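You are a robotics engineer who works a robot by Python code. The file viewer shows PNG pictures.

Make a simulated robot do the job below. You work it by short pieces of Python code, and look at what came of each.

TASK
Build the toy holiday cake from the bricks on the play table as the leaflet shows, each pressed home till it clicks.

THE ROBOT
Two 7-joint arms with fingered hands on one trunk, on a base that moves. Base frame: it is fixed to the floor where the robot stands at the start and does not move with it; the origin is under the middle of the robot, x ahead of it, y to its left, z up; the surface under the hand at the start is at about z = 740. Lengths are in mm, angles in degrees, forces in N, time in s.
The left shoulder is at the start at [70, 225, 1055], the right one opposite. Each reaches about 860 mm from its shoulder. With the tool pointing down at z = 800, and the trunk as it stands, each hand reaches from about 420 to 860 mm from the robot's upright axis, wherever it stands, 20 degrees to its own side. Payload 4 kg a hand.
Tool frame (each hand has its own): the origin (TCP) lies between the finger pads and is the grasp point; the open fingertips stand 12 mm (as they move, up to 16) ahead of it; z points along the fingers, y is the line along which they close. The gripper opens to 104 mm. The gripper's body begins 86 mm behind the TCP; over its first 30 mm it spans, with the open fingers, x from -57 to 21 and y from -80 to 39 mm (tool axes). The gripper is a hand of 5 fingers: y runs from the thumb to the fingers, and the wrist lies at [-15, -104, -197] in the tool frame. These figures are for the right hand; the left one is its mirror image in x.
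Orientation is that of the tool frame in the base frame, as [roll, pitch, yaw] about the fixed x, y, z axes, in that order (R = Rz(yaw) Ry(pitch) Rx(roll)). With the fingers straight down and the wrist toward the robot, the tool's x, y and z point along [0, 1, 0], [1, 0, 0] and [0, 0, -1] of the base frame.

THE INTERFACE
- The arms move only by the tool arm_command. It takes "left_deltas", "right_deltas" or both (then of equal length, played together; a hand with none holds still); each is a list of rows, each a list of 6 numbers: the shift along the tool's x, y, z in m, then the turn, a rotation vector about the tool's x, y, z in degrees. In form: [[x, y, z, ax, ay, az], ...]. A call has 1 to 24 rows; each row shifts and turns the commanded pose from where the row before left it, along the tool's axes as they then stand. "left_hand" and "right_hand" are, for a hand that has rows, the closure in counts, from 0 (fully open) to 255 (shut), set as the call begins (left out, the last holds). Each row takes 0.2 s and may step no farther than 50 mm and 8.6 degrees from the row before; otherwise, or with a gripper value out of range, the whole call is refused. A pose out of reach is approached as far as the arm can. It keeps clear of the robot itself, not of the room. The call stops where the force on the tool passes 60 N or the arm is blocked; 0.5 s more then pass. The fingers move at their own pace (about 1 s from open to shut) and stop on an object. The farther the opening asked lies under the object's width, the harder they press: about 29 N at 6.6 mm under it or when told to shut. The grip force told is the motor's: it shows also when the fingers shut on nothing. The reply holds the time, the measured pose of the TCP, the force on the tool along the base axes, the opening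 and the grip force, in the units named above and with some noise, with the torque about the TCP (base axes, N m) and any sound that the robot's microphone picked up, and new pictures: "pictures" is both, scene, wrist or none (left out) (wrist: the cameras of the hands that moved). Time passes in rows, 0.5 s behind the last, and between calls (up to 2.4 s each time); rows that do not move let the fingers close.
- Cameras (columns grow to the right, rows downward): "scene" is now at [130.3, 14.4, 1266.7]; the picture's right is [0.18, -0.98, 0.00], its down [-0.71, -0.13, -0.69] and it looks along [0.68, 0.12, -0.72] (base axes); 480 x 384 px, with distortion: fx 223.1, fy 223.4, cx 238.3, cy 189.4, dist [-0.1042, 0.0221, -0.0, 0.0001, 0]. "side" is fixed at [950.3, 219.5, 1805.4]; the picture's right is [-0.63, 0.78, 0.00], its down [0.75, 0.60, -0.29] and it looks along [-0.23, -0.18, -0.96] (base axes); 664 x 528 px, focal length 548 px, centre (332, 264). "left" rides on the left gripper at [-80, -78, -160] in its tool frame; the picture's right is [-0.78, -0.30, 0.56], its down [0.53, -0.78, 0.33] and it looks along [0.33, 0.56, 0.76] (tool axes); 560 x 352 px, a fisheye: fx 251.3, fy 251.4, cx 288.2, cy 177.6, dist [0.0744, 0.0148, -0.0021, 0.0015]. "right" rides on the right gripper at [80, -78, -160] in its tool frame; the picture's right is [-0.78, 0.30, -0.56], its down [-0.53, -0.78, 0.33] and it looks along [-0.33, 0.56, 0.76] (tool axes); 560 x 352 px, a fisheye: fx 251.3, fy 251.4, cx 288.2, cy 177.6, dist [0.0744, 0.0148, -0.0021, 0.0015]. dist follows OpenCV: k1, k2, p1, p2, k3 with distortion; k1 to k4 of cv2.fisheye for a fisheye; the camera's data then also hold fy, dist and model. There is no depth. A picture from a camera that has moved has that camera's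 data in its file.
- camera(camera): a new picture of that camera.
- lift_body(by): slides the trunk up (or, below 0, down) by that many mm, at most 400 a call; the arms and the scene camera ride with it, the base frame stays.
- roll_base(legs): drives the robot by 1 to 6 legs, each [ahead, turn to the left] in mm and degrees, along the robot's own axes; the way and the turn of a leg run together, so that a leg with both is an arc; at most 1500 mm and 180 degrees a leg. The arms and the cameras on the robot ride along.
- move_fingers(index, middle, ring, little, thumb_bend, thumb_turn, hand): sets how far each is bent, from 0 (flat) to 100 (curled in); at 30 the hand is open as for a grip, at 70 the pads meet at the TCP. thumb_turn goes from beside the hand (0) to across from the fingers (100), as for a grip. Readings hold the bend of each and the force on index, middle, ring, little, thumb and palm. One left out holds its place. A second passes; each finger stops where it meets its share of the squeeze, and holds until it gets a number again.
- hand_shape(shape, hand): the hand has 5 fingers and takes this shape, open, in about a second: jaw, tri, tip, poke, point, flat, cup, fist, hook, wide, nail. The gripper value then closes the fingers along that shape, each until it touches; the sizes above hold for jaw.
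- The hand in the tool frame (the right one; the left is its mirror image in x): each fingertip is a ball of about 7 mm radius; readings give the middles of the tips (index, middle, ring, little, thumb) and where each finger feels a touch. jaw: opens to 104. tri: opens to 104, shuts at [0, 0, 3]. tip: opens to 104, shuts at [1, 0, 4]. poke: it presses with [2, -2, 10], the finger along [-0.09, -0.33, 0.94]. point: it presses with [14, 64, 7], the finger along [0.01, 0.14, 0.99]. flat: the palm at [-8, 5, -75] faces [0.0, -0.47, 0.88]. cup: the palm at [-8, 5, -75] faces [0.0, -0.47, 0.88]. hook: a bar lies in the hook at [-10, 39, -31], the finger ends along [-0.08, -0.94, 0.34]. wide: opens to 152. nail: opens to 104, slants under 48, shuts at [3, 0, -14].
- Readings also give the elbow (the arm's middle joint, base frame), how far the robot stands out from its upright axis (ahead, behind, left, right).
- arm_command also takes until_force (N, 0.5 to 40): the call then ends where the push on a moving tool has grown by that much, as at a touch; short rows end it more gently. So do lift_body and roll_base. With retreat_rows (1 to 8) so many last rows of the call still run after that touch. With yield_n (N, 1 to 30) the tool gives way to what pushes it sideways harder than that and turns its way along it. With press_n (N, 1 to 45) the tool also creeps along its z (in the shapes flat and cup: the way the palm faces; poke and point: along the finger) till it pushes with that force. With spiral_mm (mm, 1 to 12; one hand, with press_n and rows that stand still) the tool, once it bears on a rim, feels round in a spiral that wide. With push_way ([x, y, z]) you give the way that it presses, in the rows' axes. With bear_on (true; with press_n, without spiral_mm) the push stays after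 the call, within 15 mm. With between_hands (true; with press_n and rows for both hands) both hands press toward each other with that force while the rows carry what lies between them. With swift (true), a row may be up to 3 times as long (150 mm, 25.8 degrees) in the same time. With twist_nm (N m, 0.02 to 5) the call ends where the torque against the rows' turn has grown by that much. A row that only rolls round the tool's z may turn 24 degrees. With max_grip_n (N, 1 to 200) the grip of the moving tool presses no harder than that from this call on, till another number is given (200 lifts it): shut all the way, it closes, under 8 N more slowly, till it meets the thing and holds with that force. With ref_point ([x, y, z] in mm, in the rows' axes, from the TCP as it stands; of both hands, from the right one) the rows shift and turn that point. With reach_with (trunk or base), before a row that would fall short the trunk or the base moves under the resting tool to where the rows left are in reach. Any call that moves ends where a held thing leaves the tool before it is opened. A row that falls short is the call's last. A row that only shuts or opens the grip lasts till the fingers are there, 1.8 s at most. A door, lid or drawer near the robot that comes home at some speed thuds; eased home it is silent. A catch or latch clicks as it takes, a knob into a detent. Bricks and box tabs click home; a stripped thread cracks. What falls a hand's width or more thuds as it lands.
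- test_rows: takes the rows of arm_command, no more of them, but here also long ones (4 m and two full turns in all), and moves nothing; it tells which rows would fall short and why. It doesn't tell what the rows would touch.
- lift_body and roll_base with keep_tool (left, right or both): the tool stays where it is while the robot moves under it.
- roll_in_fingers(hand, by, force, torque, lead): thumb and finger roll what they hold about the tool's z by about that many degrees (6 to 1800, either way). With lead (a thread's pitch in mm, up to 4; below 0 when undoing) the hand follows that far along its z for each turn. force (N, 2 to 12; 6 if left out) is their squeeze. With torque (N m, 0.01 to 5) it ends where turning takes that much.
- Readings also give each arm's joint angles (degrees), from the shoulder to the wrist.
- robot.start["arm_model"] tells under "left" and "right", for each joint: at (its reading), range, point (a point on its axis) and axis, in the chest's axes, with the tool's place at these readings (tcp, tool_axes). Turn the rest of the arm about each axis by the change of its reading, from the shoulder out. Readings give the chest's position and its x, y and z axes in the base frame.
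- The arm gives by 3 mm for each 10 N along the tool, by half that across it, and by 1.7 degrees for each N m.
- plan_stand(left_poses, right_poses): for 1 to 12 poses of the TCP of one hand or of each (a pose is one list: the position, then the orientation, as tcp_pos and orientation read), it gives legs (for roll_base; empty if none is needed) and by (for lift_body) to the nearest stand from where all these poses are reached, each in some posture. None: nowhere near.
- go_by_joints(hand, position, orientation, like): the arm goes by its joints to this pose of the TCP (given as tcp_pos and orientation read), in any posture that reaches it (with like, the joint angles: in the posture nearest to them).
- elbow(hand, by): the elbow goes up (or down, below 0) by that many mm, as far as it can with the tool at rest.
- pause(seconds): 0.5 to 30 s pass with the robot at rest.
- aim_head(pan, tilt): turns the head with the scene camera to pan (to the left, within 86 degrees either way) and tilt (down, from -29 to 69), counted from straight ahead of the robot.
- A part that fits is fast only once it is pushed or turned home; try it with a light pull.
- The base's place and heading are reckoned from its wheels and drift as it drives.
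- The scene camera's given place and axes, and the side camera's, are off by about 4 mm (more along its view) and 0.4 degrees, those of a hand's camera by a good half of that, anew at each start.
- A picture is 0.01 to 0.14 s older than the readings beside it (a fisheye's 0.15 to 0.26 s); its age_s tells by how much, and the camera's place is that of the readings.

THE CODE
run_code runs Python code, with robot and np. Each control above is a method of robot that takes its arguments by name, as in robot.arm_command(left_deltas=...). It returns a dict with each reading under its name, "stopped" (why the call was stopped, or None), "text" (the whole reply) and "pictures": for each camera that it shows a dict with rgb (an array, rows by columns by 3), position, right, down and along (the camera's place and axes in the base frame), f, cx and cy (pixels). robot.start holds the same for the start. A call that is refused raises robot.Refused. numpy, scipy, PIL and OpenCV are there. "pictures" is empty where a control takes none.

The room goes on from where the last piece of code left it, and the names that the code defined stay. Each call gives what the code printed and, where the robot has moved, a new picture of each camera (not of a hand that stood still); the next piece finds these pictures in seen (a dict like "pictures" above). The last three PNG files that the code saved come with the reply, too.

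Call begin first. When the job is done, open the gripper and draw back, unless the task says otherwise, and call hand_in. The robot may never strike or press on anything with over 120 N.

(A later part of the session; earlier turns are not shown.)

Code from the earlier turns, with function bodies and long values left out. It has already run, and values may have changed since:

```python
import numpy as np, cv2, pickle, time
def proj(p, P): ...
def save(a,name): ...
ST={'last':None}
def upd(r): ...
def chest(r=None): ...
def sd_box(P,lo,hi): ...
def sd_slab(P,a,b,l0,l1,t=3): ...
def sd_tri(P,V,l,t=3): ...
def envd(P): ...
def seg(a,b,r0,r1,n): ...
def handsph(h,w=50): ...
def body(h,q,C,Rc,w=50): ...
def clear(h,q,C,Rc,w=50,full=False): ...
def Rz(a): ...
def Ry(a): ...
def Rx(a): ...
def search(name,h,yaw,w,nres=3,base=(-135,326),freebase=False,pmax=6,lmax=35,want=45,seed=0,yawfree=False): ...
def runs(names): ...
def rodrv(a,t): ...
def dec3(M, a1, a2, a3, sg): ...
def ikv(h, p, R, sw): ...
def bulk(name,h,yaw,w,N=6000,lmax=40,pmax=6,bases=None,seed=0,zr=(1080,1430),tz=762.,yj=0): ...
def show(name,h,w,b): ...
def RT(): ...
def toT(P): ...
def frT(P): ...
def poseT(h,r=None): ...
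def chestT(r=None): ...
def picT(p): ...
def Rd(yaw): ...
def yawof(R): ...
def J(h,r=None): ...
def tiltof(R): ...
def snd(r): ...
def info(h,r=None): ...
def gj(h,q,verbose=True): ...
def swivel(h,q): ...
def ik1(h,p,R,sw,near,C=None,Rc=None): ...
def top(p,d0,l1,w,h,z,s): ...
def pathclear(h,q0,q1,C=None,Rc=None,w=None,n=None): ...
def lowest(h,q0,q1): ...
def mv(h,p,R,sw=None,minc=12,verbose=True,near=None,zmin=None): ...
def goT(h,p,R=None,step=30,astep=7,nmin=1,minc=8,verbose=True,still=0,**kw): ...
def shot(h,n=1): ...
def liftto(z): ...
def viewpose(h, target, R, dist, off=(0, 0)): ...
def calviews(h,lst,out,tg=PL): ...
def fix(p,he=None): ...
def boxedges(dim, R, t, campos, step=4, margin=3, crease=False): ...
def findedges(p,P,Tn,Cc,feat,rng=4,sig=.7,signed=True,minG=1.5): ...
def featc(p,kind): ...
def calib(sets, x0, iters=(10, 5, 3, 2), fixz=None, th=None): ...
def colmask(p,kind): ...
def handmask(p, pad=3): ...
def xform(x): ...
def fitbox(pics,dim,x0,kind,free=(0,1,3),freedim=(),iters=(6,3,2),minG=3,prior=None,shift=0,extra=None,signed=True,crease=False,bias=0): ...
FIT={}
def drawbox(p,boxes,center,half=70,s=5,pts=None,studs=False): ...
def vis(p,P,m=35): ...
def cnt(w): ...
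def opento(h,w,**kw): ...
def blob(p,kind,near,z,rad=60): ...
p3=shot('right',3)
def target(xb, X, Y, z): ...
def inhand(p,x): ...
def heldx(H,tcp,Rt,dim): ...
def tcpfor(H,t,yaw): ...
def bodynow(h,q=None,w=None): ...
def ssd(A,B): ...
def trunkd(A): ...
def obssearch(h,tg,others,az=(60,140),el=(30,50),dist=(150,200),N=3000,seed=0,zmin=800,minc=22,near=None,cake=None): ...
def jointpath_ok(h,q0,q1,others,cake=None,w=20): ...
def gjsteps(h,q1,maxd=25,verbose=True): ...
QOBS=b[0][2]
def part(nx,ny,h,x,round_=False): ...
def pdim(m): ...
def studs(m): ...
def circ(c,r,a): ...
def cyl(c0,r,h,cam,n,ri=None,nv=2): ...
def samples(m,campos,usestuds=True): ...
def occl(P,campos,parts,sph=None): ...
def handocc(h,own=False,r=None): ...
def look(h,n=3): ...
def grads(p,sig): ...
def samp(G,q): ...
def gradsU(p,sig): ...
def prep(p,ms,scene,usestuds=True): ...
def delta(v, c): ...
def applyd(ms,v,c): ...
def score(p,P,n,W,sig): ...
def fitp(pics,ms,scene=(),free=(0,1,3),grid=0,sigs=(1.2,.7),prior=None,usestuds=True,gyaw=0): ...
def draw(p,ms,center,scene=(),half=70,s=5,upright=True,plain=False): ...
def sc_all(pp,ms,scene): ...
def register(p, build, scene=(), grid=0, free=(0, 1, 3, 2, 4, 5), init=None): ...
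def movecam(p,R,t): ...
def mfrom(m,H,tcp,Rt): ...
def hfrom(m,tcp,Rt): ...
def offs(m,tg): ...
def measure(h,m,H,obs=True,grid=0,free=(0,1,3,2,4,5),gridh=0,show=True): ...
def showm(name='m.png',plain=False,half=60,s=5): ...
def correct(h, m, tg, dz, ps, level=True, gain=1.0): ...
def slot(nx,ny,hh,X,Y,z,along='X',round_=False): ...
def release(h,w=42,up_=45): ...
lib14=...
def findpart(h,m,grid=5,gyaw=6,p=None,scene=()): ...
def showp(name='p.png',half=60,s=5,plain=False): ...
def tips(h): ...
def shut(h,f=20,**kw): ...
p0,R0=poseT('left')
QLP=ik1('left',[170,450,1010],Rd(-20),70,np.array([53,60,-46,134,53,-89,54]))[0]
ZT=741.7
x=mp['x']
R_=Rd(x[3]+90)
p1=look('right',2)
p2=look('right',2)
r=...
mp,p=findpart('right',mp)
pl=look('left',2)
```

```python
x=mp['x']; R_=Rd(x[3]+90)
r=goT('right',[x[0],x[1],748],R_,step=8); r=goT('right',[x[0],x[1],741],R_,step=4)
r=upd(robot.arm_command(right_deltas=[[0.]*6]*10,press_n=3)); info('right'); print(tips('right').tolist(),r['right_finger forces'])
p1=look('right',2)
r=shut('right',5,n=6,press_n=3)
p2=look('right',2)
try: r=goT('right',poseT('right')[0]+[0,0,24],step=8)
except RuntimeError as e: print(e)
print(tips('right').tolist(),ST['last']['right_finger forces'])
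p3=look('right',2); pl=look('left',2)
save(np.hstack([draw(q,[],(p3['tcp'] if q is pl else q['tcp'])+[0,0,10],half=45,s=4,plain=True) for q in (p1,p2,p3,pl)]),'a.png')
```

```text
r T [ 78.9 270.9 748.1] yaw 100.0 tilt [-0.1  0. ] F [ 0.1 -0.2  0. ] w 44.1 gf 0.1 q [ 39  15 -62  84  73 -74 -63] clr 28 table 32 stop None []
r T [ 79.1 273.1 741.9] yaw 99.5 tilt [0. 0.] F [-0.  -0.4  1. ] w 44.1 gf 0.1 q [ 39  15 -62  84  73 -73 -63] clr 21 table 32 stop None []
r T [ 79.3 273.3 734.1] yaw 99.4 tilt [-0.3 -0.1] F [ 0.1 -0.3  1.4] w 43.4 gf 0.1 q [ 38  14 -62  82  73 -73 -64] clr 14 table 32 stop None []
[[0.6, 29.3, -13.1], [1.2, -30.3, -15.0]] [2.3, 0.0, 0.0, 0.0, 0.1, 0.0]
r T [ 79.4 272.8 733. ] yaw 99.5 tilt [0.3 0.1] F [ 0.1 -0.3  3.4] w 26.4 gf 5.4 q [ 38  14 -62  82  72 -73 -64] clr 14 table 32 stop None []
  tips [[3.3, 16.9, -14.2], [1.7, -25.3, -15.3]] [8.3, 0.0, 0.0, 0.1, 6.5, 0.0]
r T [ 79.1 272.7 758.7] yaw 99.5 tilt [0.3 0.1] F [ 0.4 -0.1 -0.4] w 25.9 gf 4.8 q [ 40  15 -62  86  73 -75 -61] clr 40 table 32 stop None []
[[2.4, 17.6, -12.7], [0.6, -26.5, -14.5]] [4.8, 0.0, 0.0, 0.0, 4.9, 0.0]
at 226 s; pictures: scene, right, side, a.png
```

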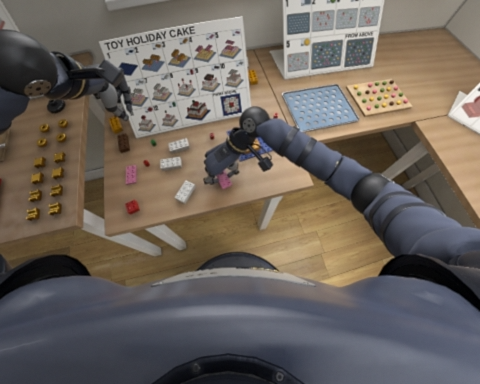

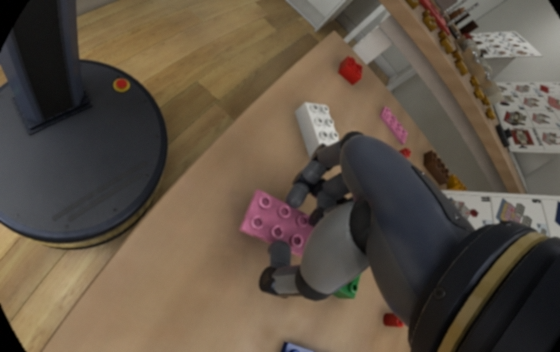

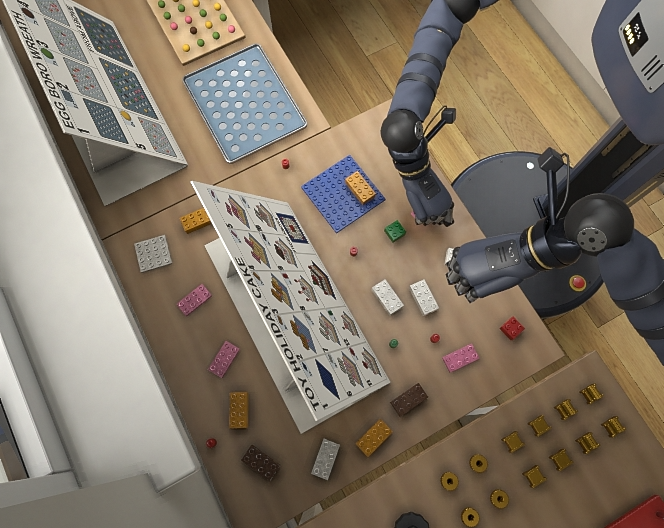

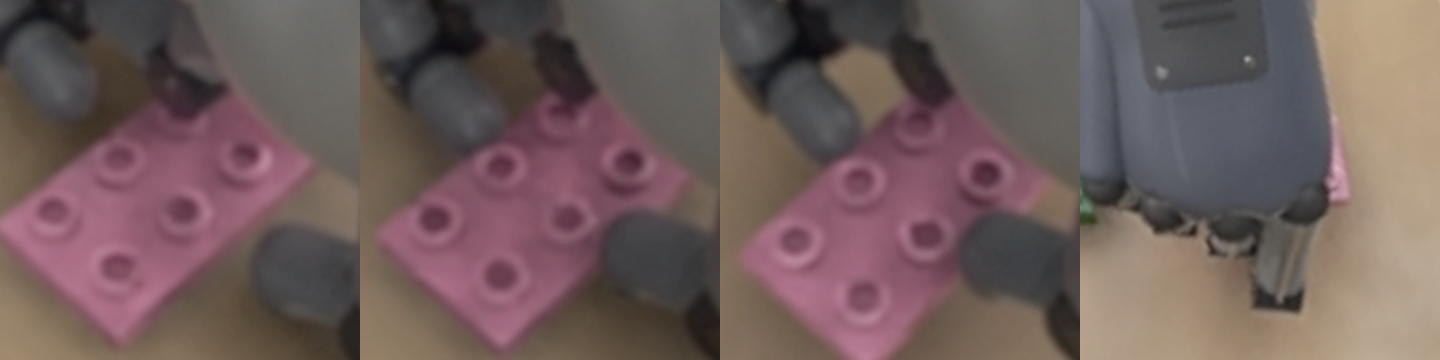

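```python
Hp=hfrom(mp,p2['tcp'],p2['Rt'])
r=goT('right',[80,260,800]); r=goT('right',[100,140,800],Rd(7),step=15,astep=5); print(tips('right').tolist(),r['right_finger forces'])
r=goT('right',[170,110,790],Rd(7),step=15)
print(jointpath_ok('left',J('left'),QOBS,[bodynow('right')])); gjsteps('left',QOBS)
pr=look('right'); pl=look('left')
m0=mfrom(mp,Hp,pr['tcp'],pr['Rt'])
m1=fitp([pr],m0,free=(0,1,3),grid=6,gyaw=9); print(FIT['v'],FIT['s'])
m1=fitp([pr,pl],m1,free=(0,1,3,2,4,5),grid=1.3); print(FIT['v'],FIT['s'],m1['x'],hfrom(m1,pr['tcp'],pr['Rt']))
save(np.hstack([draw(q,[m1],m1['x'][:3]+[0,0,10],half=50,s=7) for q in (pr,pl)]),'a.png')
```

```text
r T [ 77.9 258.9 797.6] yaw 99.5 tilt [0.3 0.1] F [ 0.4 -0.3  0.1] w 25.9 gf 5.1 q [ 42  18 -60  92  75 -79 -57] clr 79 table 32 stop None []
r T [101.7 140.6 799.1] yaw 7.0 tilt [-0.1 -0.2] F [ 0.5 -0.3 -0.3] w 25.9 gf 4.6 q [ 18  25 -42 116  15 -78  29] clr 80 table 32 stop None []
[[2.4, 17.6, -12.7], [0.6, -26.5, -14.5]] [4.8, 0.1, 0.1, 0.1, 4.9, 0.0]
r T [170.3 111.4 792. ] yaw 7.1 tilt [-0.1  0.5] F [-0.3  0.1 -0.9] w 26.7 gf 5.0 q [ 26  23 -40 101  22 -71  22] clr 73 table 32 stop None []
47.56284819509984
l T [285.9 250.7 854.7] yaw -81.9 tilt [-36.5  33.5] F [-0.5 -0.4  0.4] w 9.6 gf 0.1 q [ 35  38 -60  98  -2 -17  18] clr 47 lstuff 8 stop None []
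[-7.99  0.57  0.    4.06  0.    0.  ] 0.73
[ 1.02 -0.81  1.23  1.15 -2.87  2.02] 0.66 [162.37 111.   802.04 -77.28  -2.05  -2.21] (array([[-0.99,  0.1 ,  0.05],
       [ 0.1 ,  0.99,  0.04],
       [-0.04,  0.04, -1.  ]]), array([ 0.64, -7.66, -9.96]))
at 238 s; pictures: scene, right, left, side, a.png
```

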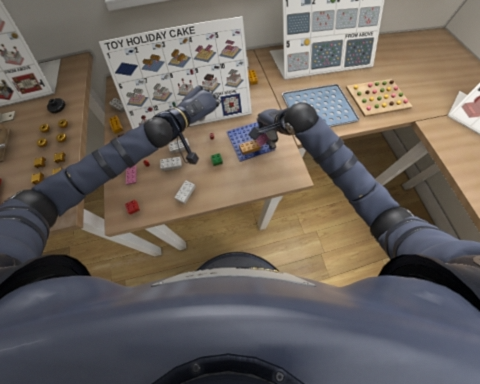

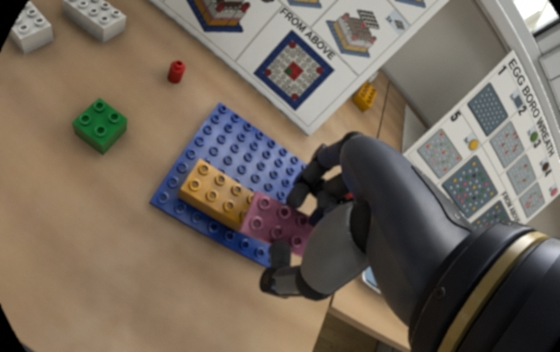

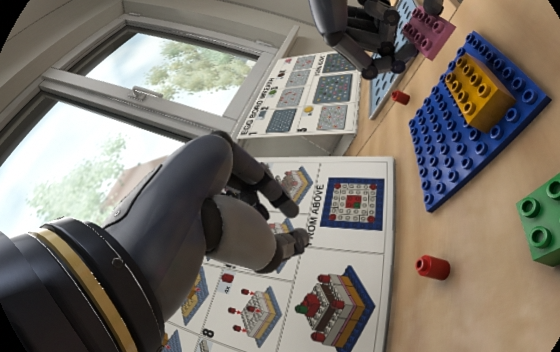

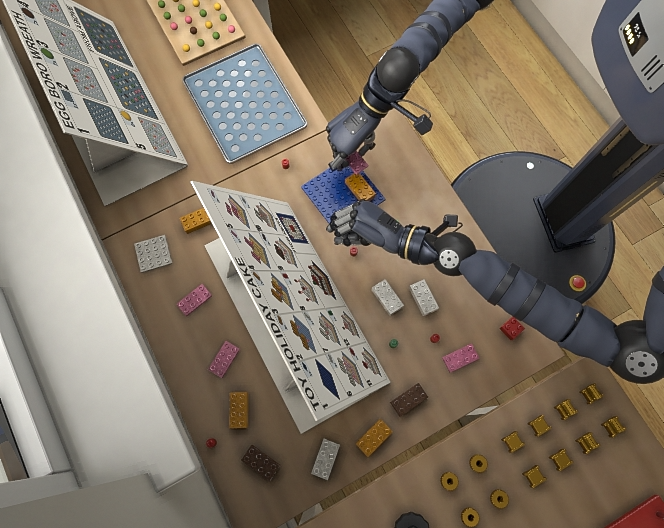

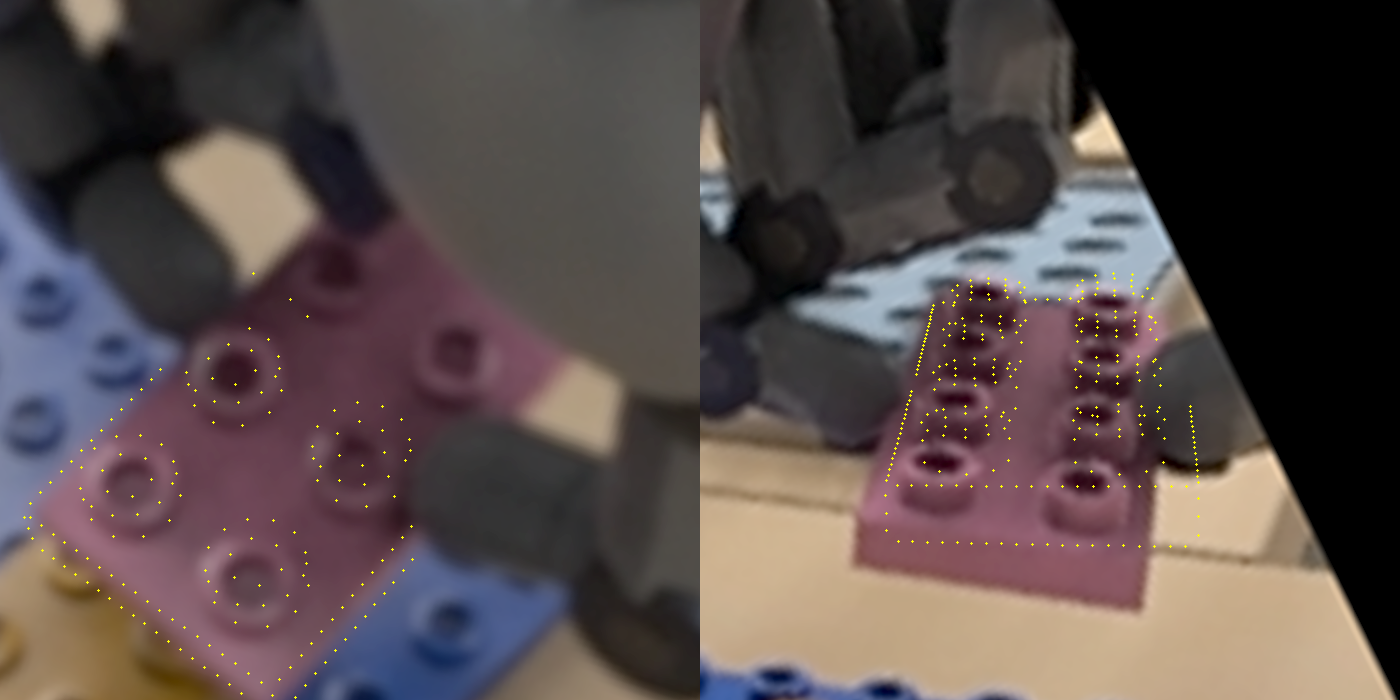

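```python
p0,R0=poseT('left'); r=goT('left',p0+[-20,90,90],R0); gjsteps('left',QLP,40)
r=goT('right',[70,50,785],Rd(0),step=15)
r=goT('right',[70,50,746],Rd(0),step=8)
r=upd(robot.arm_command(right_deltas=[[0.]*6]*10,press_n=2.5)); info('right')
r=opento('right',46); info('right')
r=goT('right',poseT('right')[0]+[0,0,50],step=8)
mp4=part(4,2,6.4,[64,50,ZT,93]); mp4,p=findpart('right',mp4,grid=6,gyaw=9); showp()
r=upd(robot.hand_shape(shape='tip',hand='right'))
r=goT('right',[100,0,950],Rd(10))
liftto(1330); info('left'); info('right')
```

```text
l T [264.7 342.4 945.4] yaw -81.7 tilt [-36.5  33.3] F [ 0.7 -0.   1.3] w 9.6 gf 0.1 q [ 41  60 -61 116  11 -18  20] clr 109 lstuff 10 stop None []
l T [ 169.1  449.4 1010.8] yaw -20.0 tilt [-0.  0.] F [0.8 0.3 0.1] w 9.6 gf 0.2 q [ 52  64 -43 134  56 -87  53] clr 166 lstuff 6 stop None []
r T [ 67.9  50.8 784.4] yaw -0.0 tilt [-0.   0.1] F [ 0.5  0.3 -0.4] w 26.4 gf 5.1 q [  9  37 -32 120  19 -71  30] clr 67 table 32 stop None []
r T [ 71.6  49.2 745.7] yaw 0.1 tilt [0.1 0.2] F [ 0.9  0.2 -0.9] w 26.4 gf 5.3 q [  7  36 -34 114  17 -64  29] clr 28 table 32 stop None []
r T [ 72.   49.7 736.4] yaw 0.1 tilt [0.1 0.1] F [-0.   0.   0.3] w 26.5 gf 4.7 q [  7  35 -34 112  16 -63  29] clr 18 table 32 stop None []
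r T [ 72.1  49.9 736.3] yaw 0.1 tilt [0.1 0.1] F [ 0.  -0.1  0.1] w 45.0 gf 0.1 q [  7  35 -34 112  16 -63  29] clr 18 table 32 stop None []
r T [ 71.3  49.1 786.9] yaw 0.1 tilt [0.1 0.1] F [-0.   0.3  0.1] w 45.0 gf 0.1 q [ 10  37 -32 119  20 -71  29] clr 68 table 32 stop None []
  part [ 68.3  49.6 741.7  92.7] moved [ 4.3 -0.4 -0.3] s 1.03 [336]
r T [100.5  -0.9 946.7] yaw 9.8 tilt [ 0.1 -0.6] F [ 0.8  0.5 -0.1] w 90.8 gf 0.1 q [ 30  44 -23 122  48 -87  18] clr 228 table 32 stop None []
l T [ 171.   449.  1147.5] yaw -20.0 tilt [0.1 0. ] F [ 0.4  0.5 -0.3] w 9.6 gf 0.1 q [ 52  64 -42 134  56 -88  52] clr 299 lstuff 6 stop None []
r T [ 102.     0.1 1084.2] yaw 9.8 tilt [ 0.1 -0.6] F [ 0.  -0.3  0. ] w 90.8 gf 0.0 q [ 31  44 -23 122  49 -87  18] clr 315 leaf 45 stop None []
at 258 s; pictures: scene, right, left, side, p.png
```

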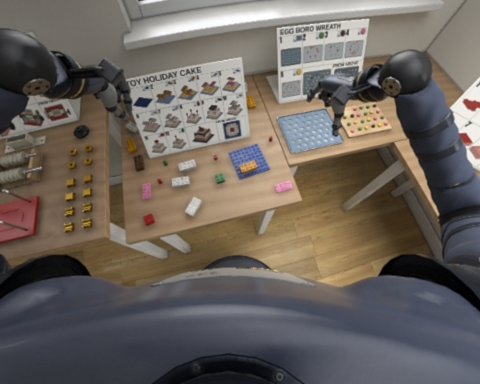

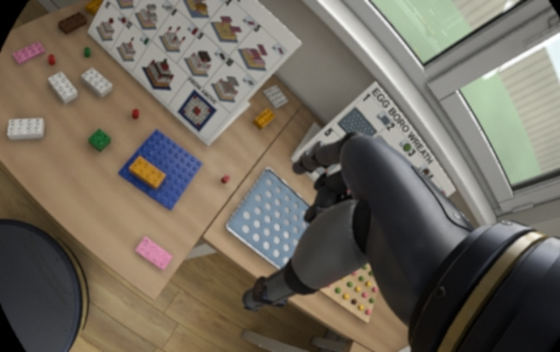

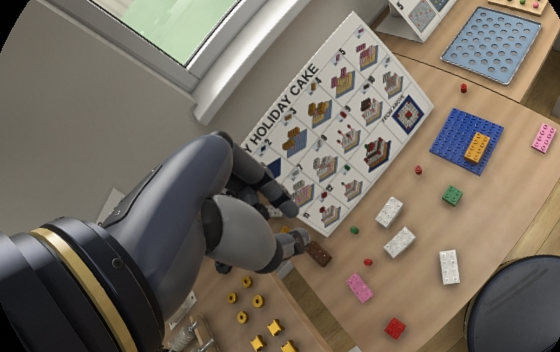

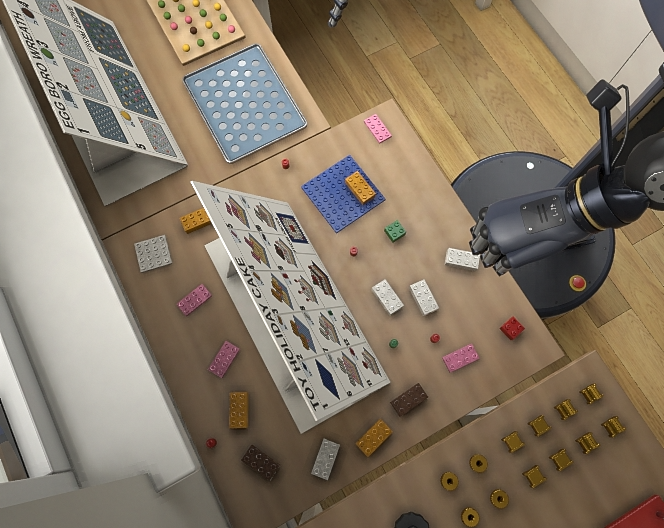

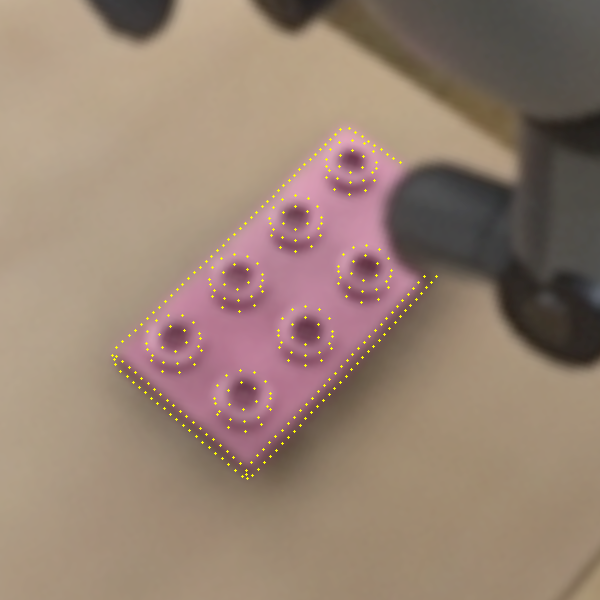

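```python
r=mv('left',[330,560,1150],Rd(-5),70); pa=look('left',2)
r=mv('right',[300,20,1120],Rd(25),60); pb=look('right',2); pc=fix(picT(robot.camera(camera='scene')['pictures']['scene']))
r=mv('left',[300,380,1150],Rd(-40),70); pd=look('left',2)
ENV=dict(lb=(319,742),lt=(471,1005),l0=112,l1=530,sd=633,sz0=1005,sz1=1035,sl=512,ltl=655,ltz=860)
def wire(p,E=ENV,s=2.4):
    im=cv2.resize(p['rgb'],None,fx=s,fy=s,interpolation=cv2.INTER_CUBIC)
    a,b=E['lb'],E['lt']; Ls=[[(a[0],E['l0'],a[1]),(b[0],E['l0'],b[1]),(b[0],E['l1'],b[1]),(a[0],E['l1'],a[1]),(a[0],E['l0'],a[1])],
      [(E['sd'],-300,E['sz1']),(E['sd'],E['sl'],E['sz1']),(E['sd'],E['sl'],E['sz0']),(E['sd'],-300,E['sz0'])],[(-4,900,E['ltz']),(-4,E['ltl'],E['ltz']),(690,E['ltl'],E['ltz'])],
      [(0,0,742),(0,645,742),(690,645,742),(690,0,742),(0,0,742)],[(468,-66,742),(618,-66,1005),(618,-400,1005)]]
    for L in Ls:
        for u,v in zip(L[:-1],L[1:]):
            u=np.array(u,float);v=np.array(v,float); P=u+(v-u)*np.linspace(0,1,int(np.linalg.norm(v-u)/10)+2)[:,None]
            ok=((P-p['position'])@p['along'])>30
            for q in (proj(p,P)[ok]+.5)*s: cv2.circle(im,(int(q[0]),int(q[1])),1,(255,0,0),-1)
    return im
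save(wire(pa),'a.png'); save(wire(pb),'b.png'); save(wire(pd),'c.png')
```

```text
l T [ 330.6  559.8 1149.3] yaw -5.1 tilt [ 0.  -0.1] F [ 1.  -0.  -0.9] w 9.6 gf 0.0 q [ 57  63 -44 101  56 -79  38] clr 175 leaf 45 stop None []
r T [ 300.    19.5 1119.5] yaw 24.7 tilt [-0.1  0.1] F [-0.2  0.2  0.3] w 90.8 gf 0.1 q [ 69  28 -53  70  67 -70  -8] clr 164 leaf 45 stop None []
l T [ 299.8  380.3 1150. ] yaw -39.8 tilt [0.4 0. ] F [-0.2 -0.2 -0.4] w 9.6 gf 0.0 q [ 69  48 -57  99  66 -74  20] clr 197 leaf 45 stop None []
at 273 s; pictures: scene, right, left, side, a.png, b.png, c.png
```

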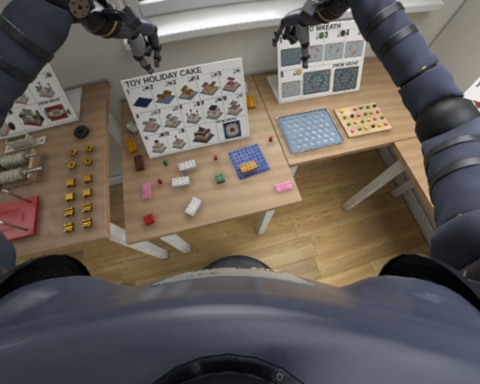

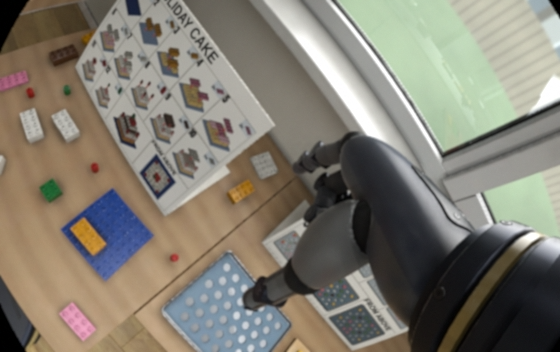

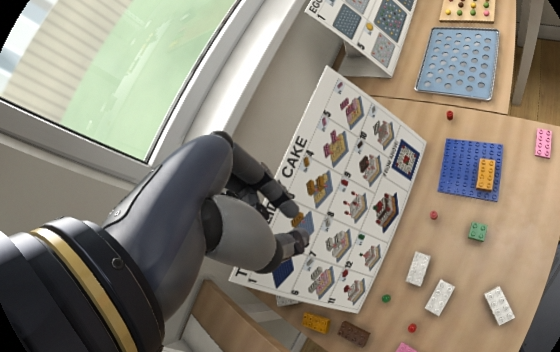

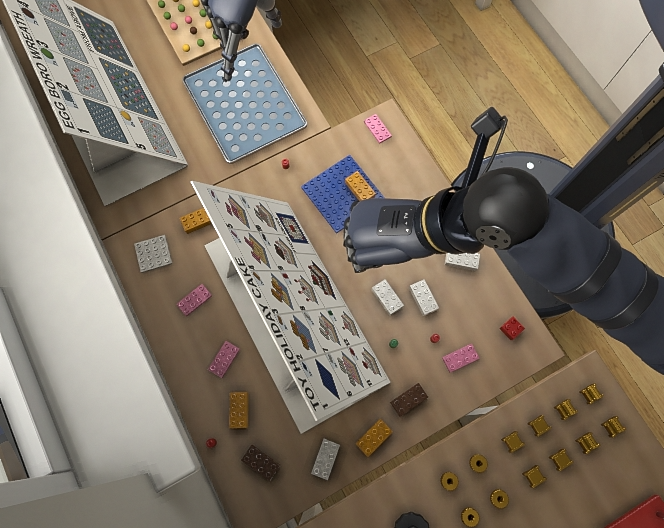

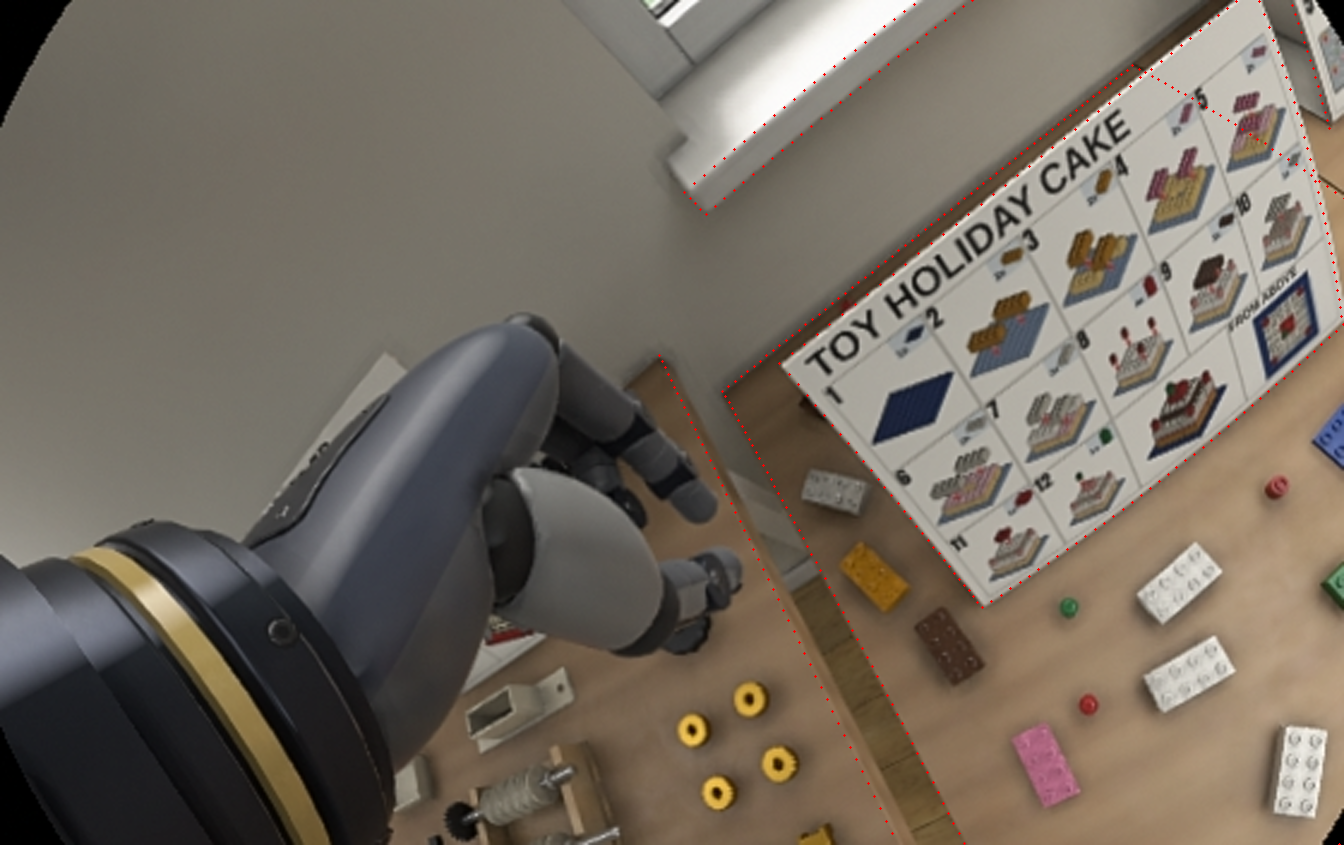

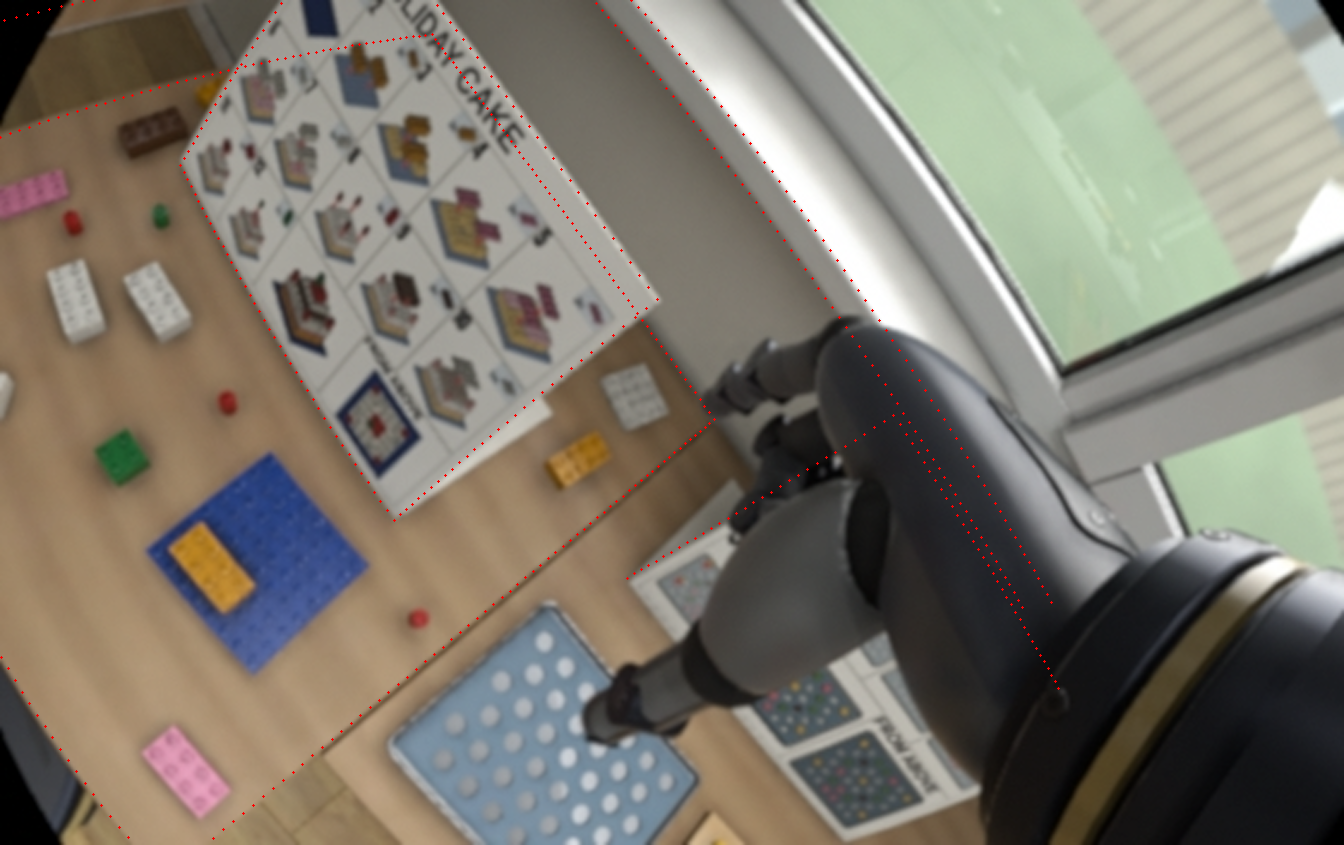

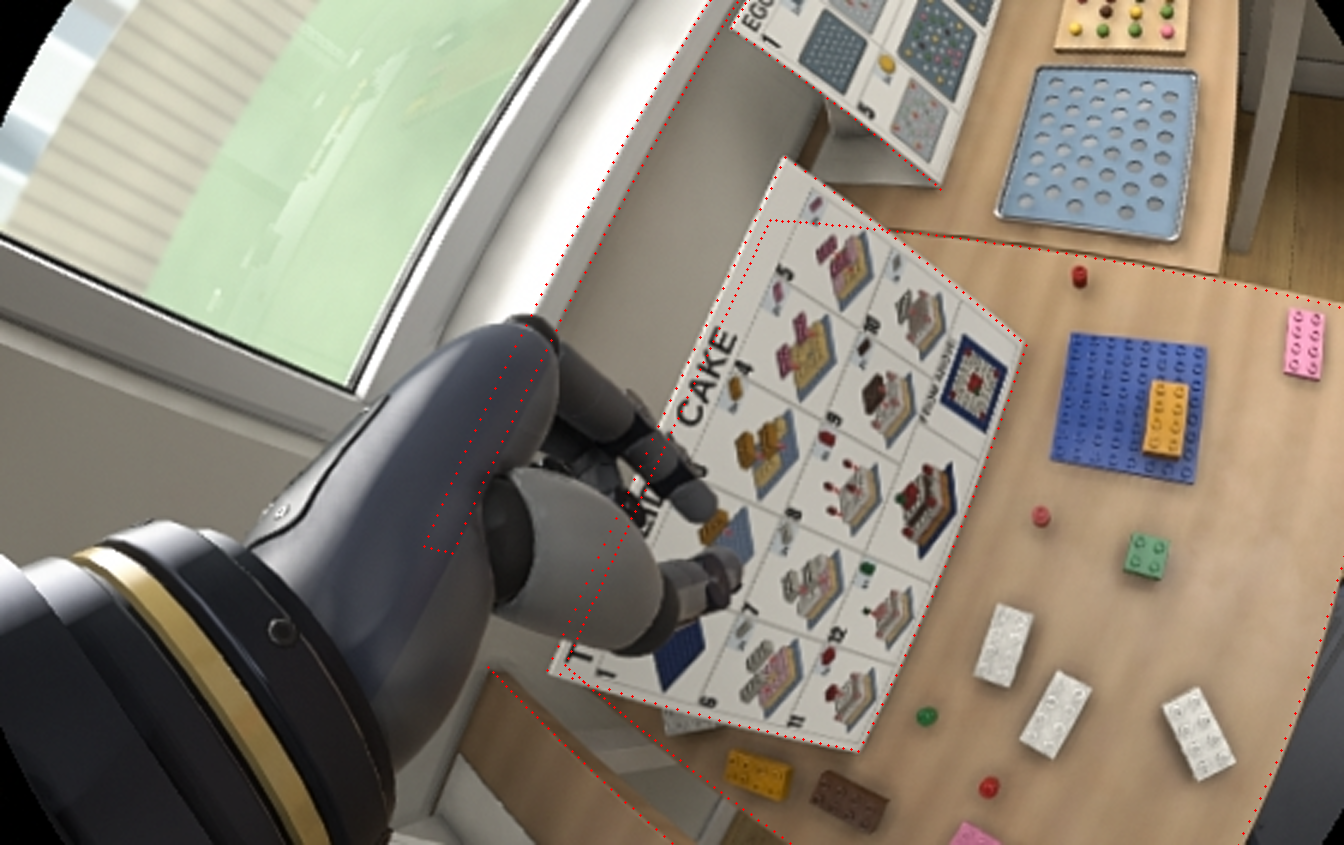

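```python
lib15 = r'''
OBN=['leaf','strutR','strutL','egg','sill','wall','wallL','ltable','lstuff','lkit','dough','table']
def envd(P):
    return np.stack([sd_slab(P,(319,742),(471,1006),112,531),sd_tri(P,[(322,742),(500,742),(466,990)],196),sd_tri(P,[(322,742),(500,742),(466,990)],446),
     sd_slab(P,(468,742),(618,1006),-490,-64),sd_box(P,[630,-900,1003],[900,513,1036]),sd_box(P,[690,-2000,0],[900,2000,1036]),sd_box(P,[690,484,0],[900,2000,2500]),
     sd_box(P,[-4,654,822],[690,1500,860]),sd_box(P,[20,685,850],[520,1500,885]),sd_box(P,[10,830,850],[480,1500,990]),sd_slab(P,(506,860),(656,1124),786,1250),sd_box(P,[0,-600,707],[690,645,742])],-1)
def sphdraw(p,S,s=2,box=None):
    im=cv2.resize(p['rgb'],None,fx=s,fy=s,interpolation=cv2.INTER_CUBIC); m=np.zeros(im.shape[:2],np.uint8)
    a=np.linspace(0,2*np.pi,24)
    for c in S:
        v=c[:3]-p['position']; L=np.linalg.norm(v); v/=L
        if v@p['along']<.3 or L<c[3]*1.5: continue
        u=np.cross(v,[0,1,0.]); u/=np.linalg.norm(u); w=np.cross(v,u)
        q=(proj(p,c[:3]+c[3]*(np.outer(np.cos(a),u)+np.outer(np.sin(a),w)))+.5)*s
        cv2.fillPoly(m,[q.astype(np.int32)],1)
    cs,_=cv2.findContours(m,cv2.RETR_LIST,cv2.CHAIN_APPROX_NONE); cv2.drawContours(im,cs,-1,(255,0,0),1)
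    return im if box is None else im[box[1]*s:box[3]*s,box[0]*s:box[2]*s]
'''
open('lib15.py','w').write(lib15); exec(lib15)
r=opento('left',50); r=opento('right',50)
r=mv('left',[200,330,1000],Rd(-40),70); r=mv('right',[200,40,1000],Rd(30),70)
S=np.vstack([bodynow('left'),bodynow('right')])
sd_=picT(robot.camera(camera='side')['pictures']['side']); sc_=picT(robot.camera(camera='scene')['pictures']['scene'])
save(sphdraw(sd_,S,3,(250,0,664,400)),'a.png'); save(sphdraw(sc_,S,3,(0,0,480,270)),'b.png')
pl=look('left',1); save(sphdraw(pl,bodynow('right'),3,(260,0,560,250)),'c.png')
```

```text
l T [199.1 329.5 998.2] yaw -40.0 tilt [0.2 0. ] F [ 0.3 -0.9 -0.3] w 48.9 gf 0.2 q [ 50  46 -66 114  41 -65  39] clr 178 lkit 6 stop None []
r T [ 200.8   40.2 1000.2] yaw 30.1 tilt [-0.1 -0.1] F [ 0.6 -0.5  0.6] w 50.3 gf 0.0 q [ 53  42 -60  93  64 -58  -2] clr 203 leaf 45 stop None []
at 282 s; pictures: scene, right, left, side, a.png, b.png, c.png
```

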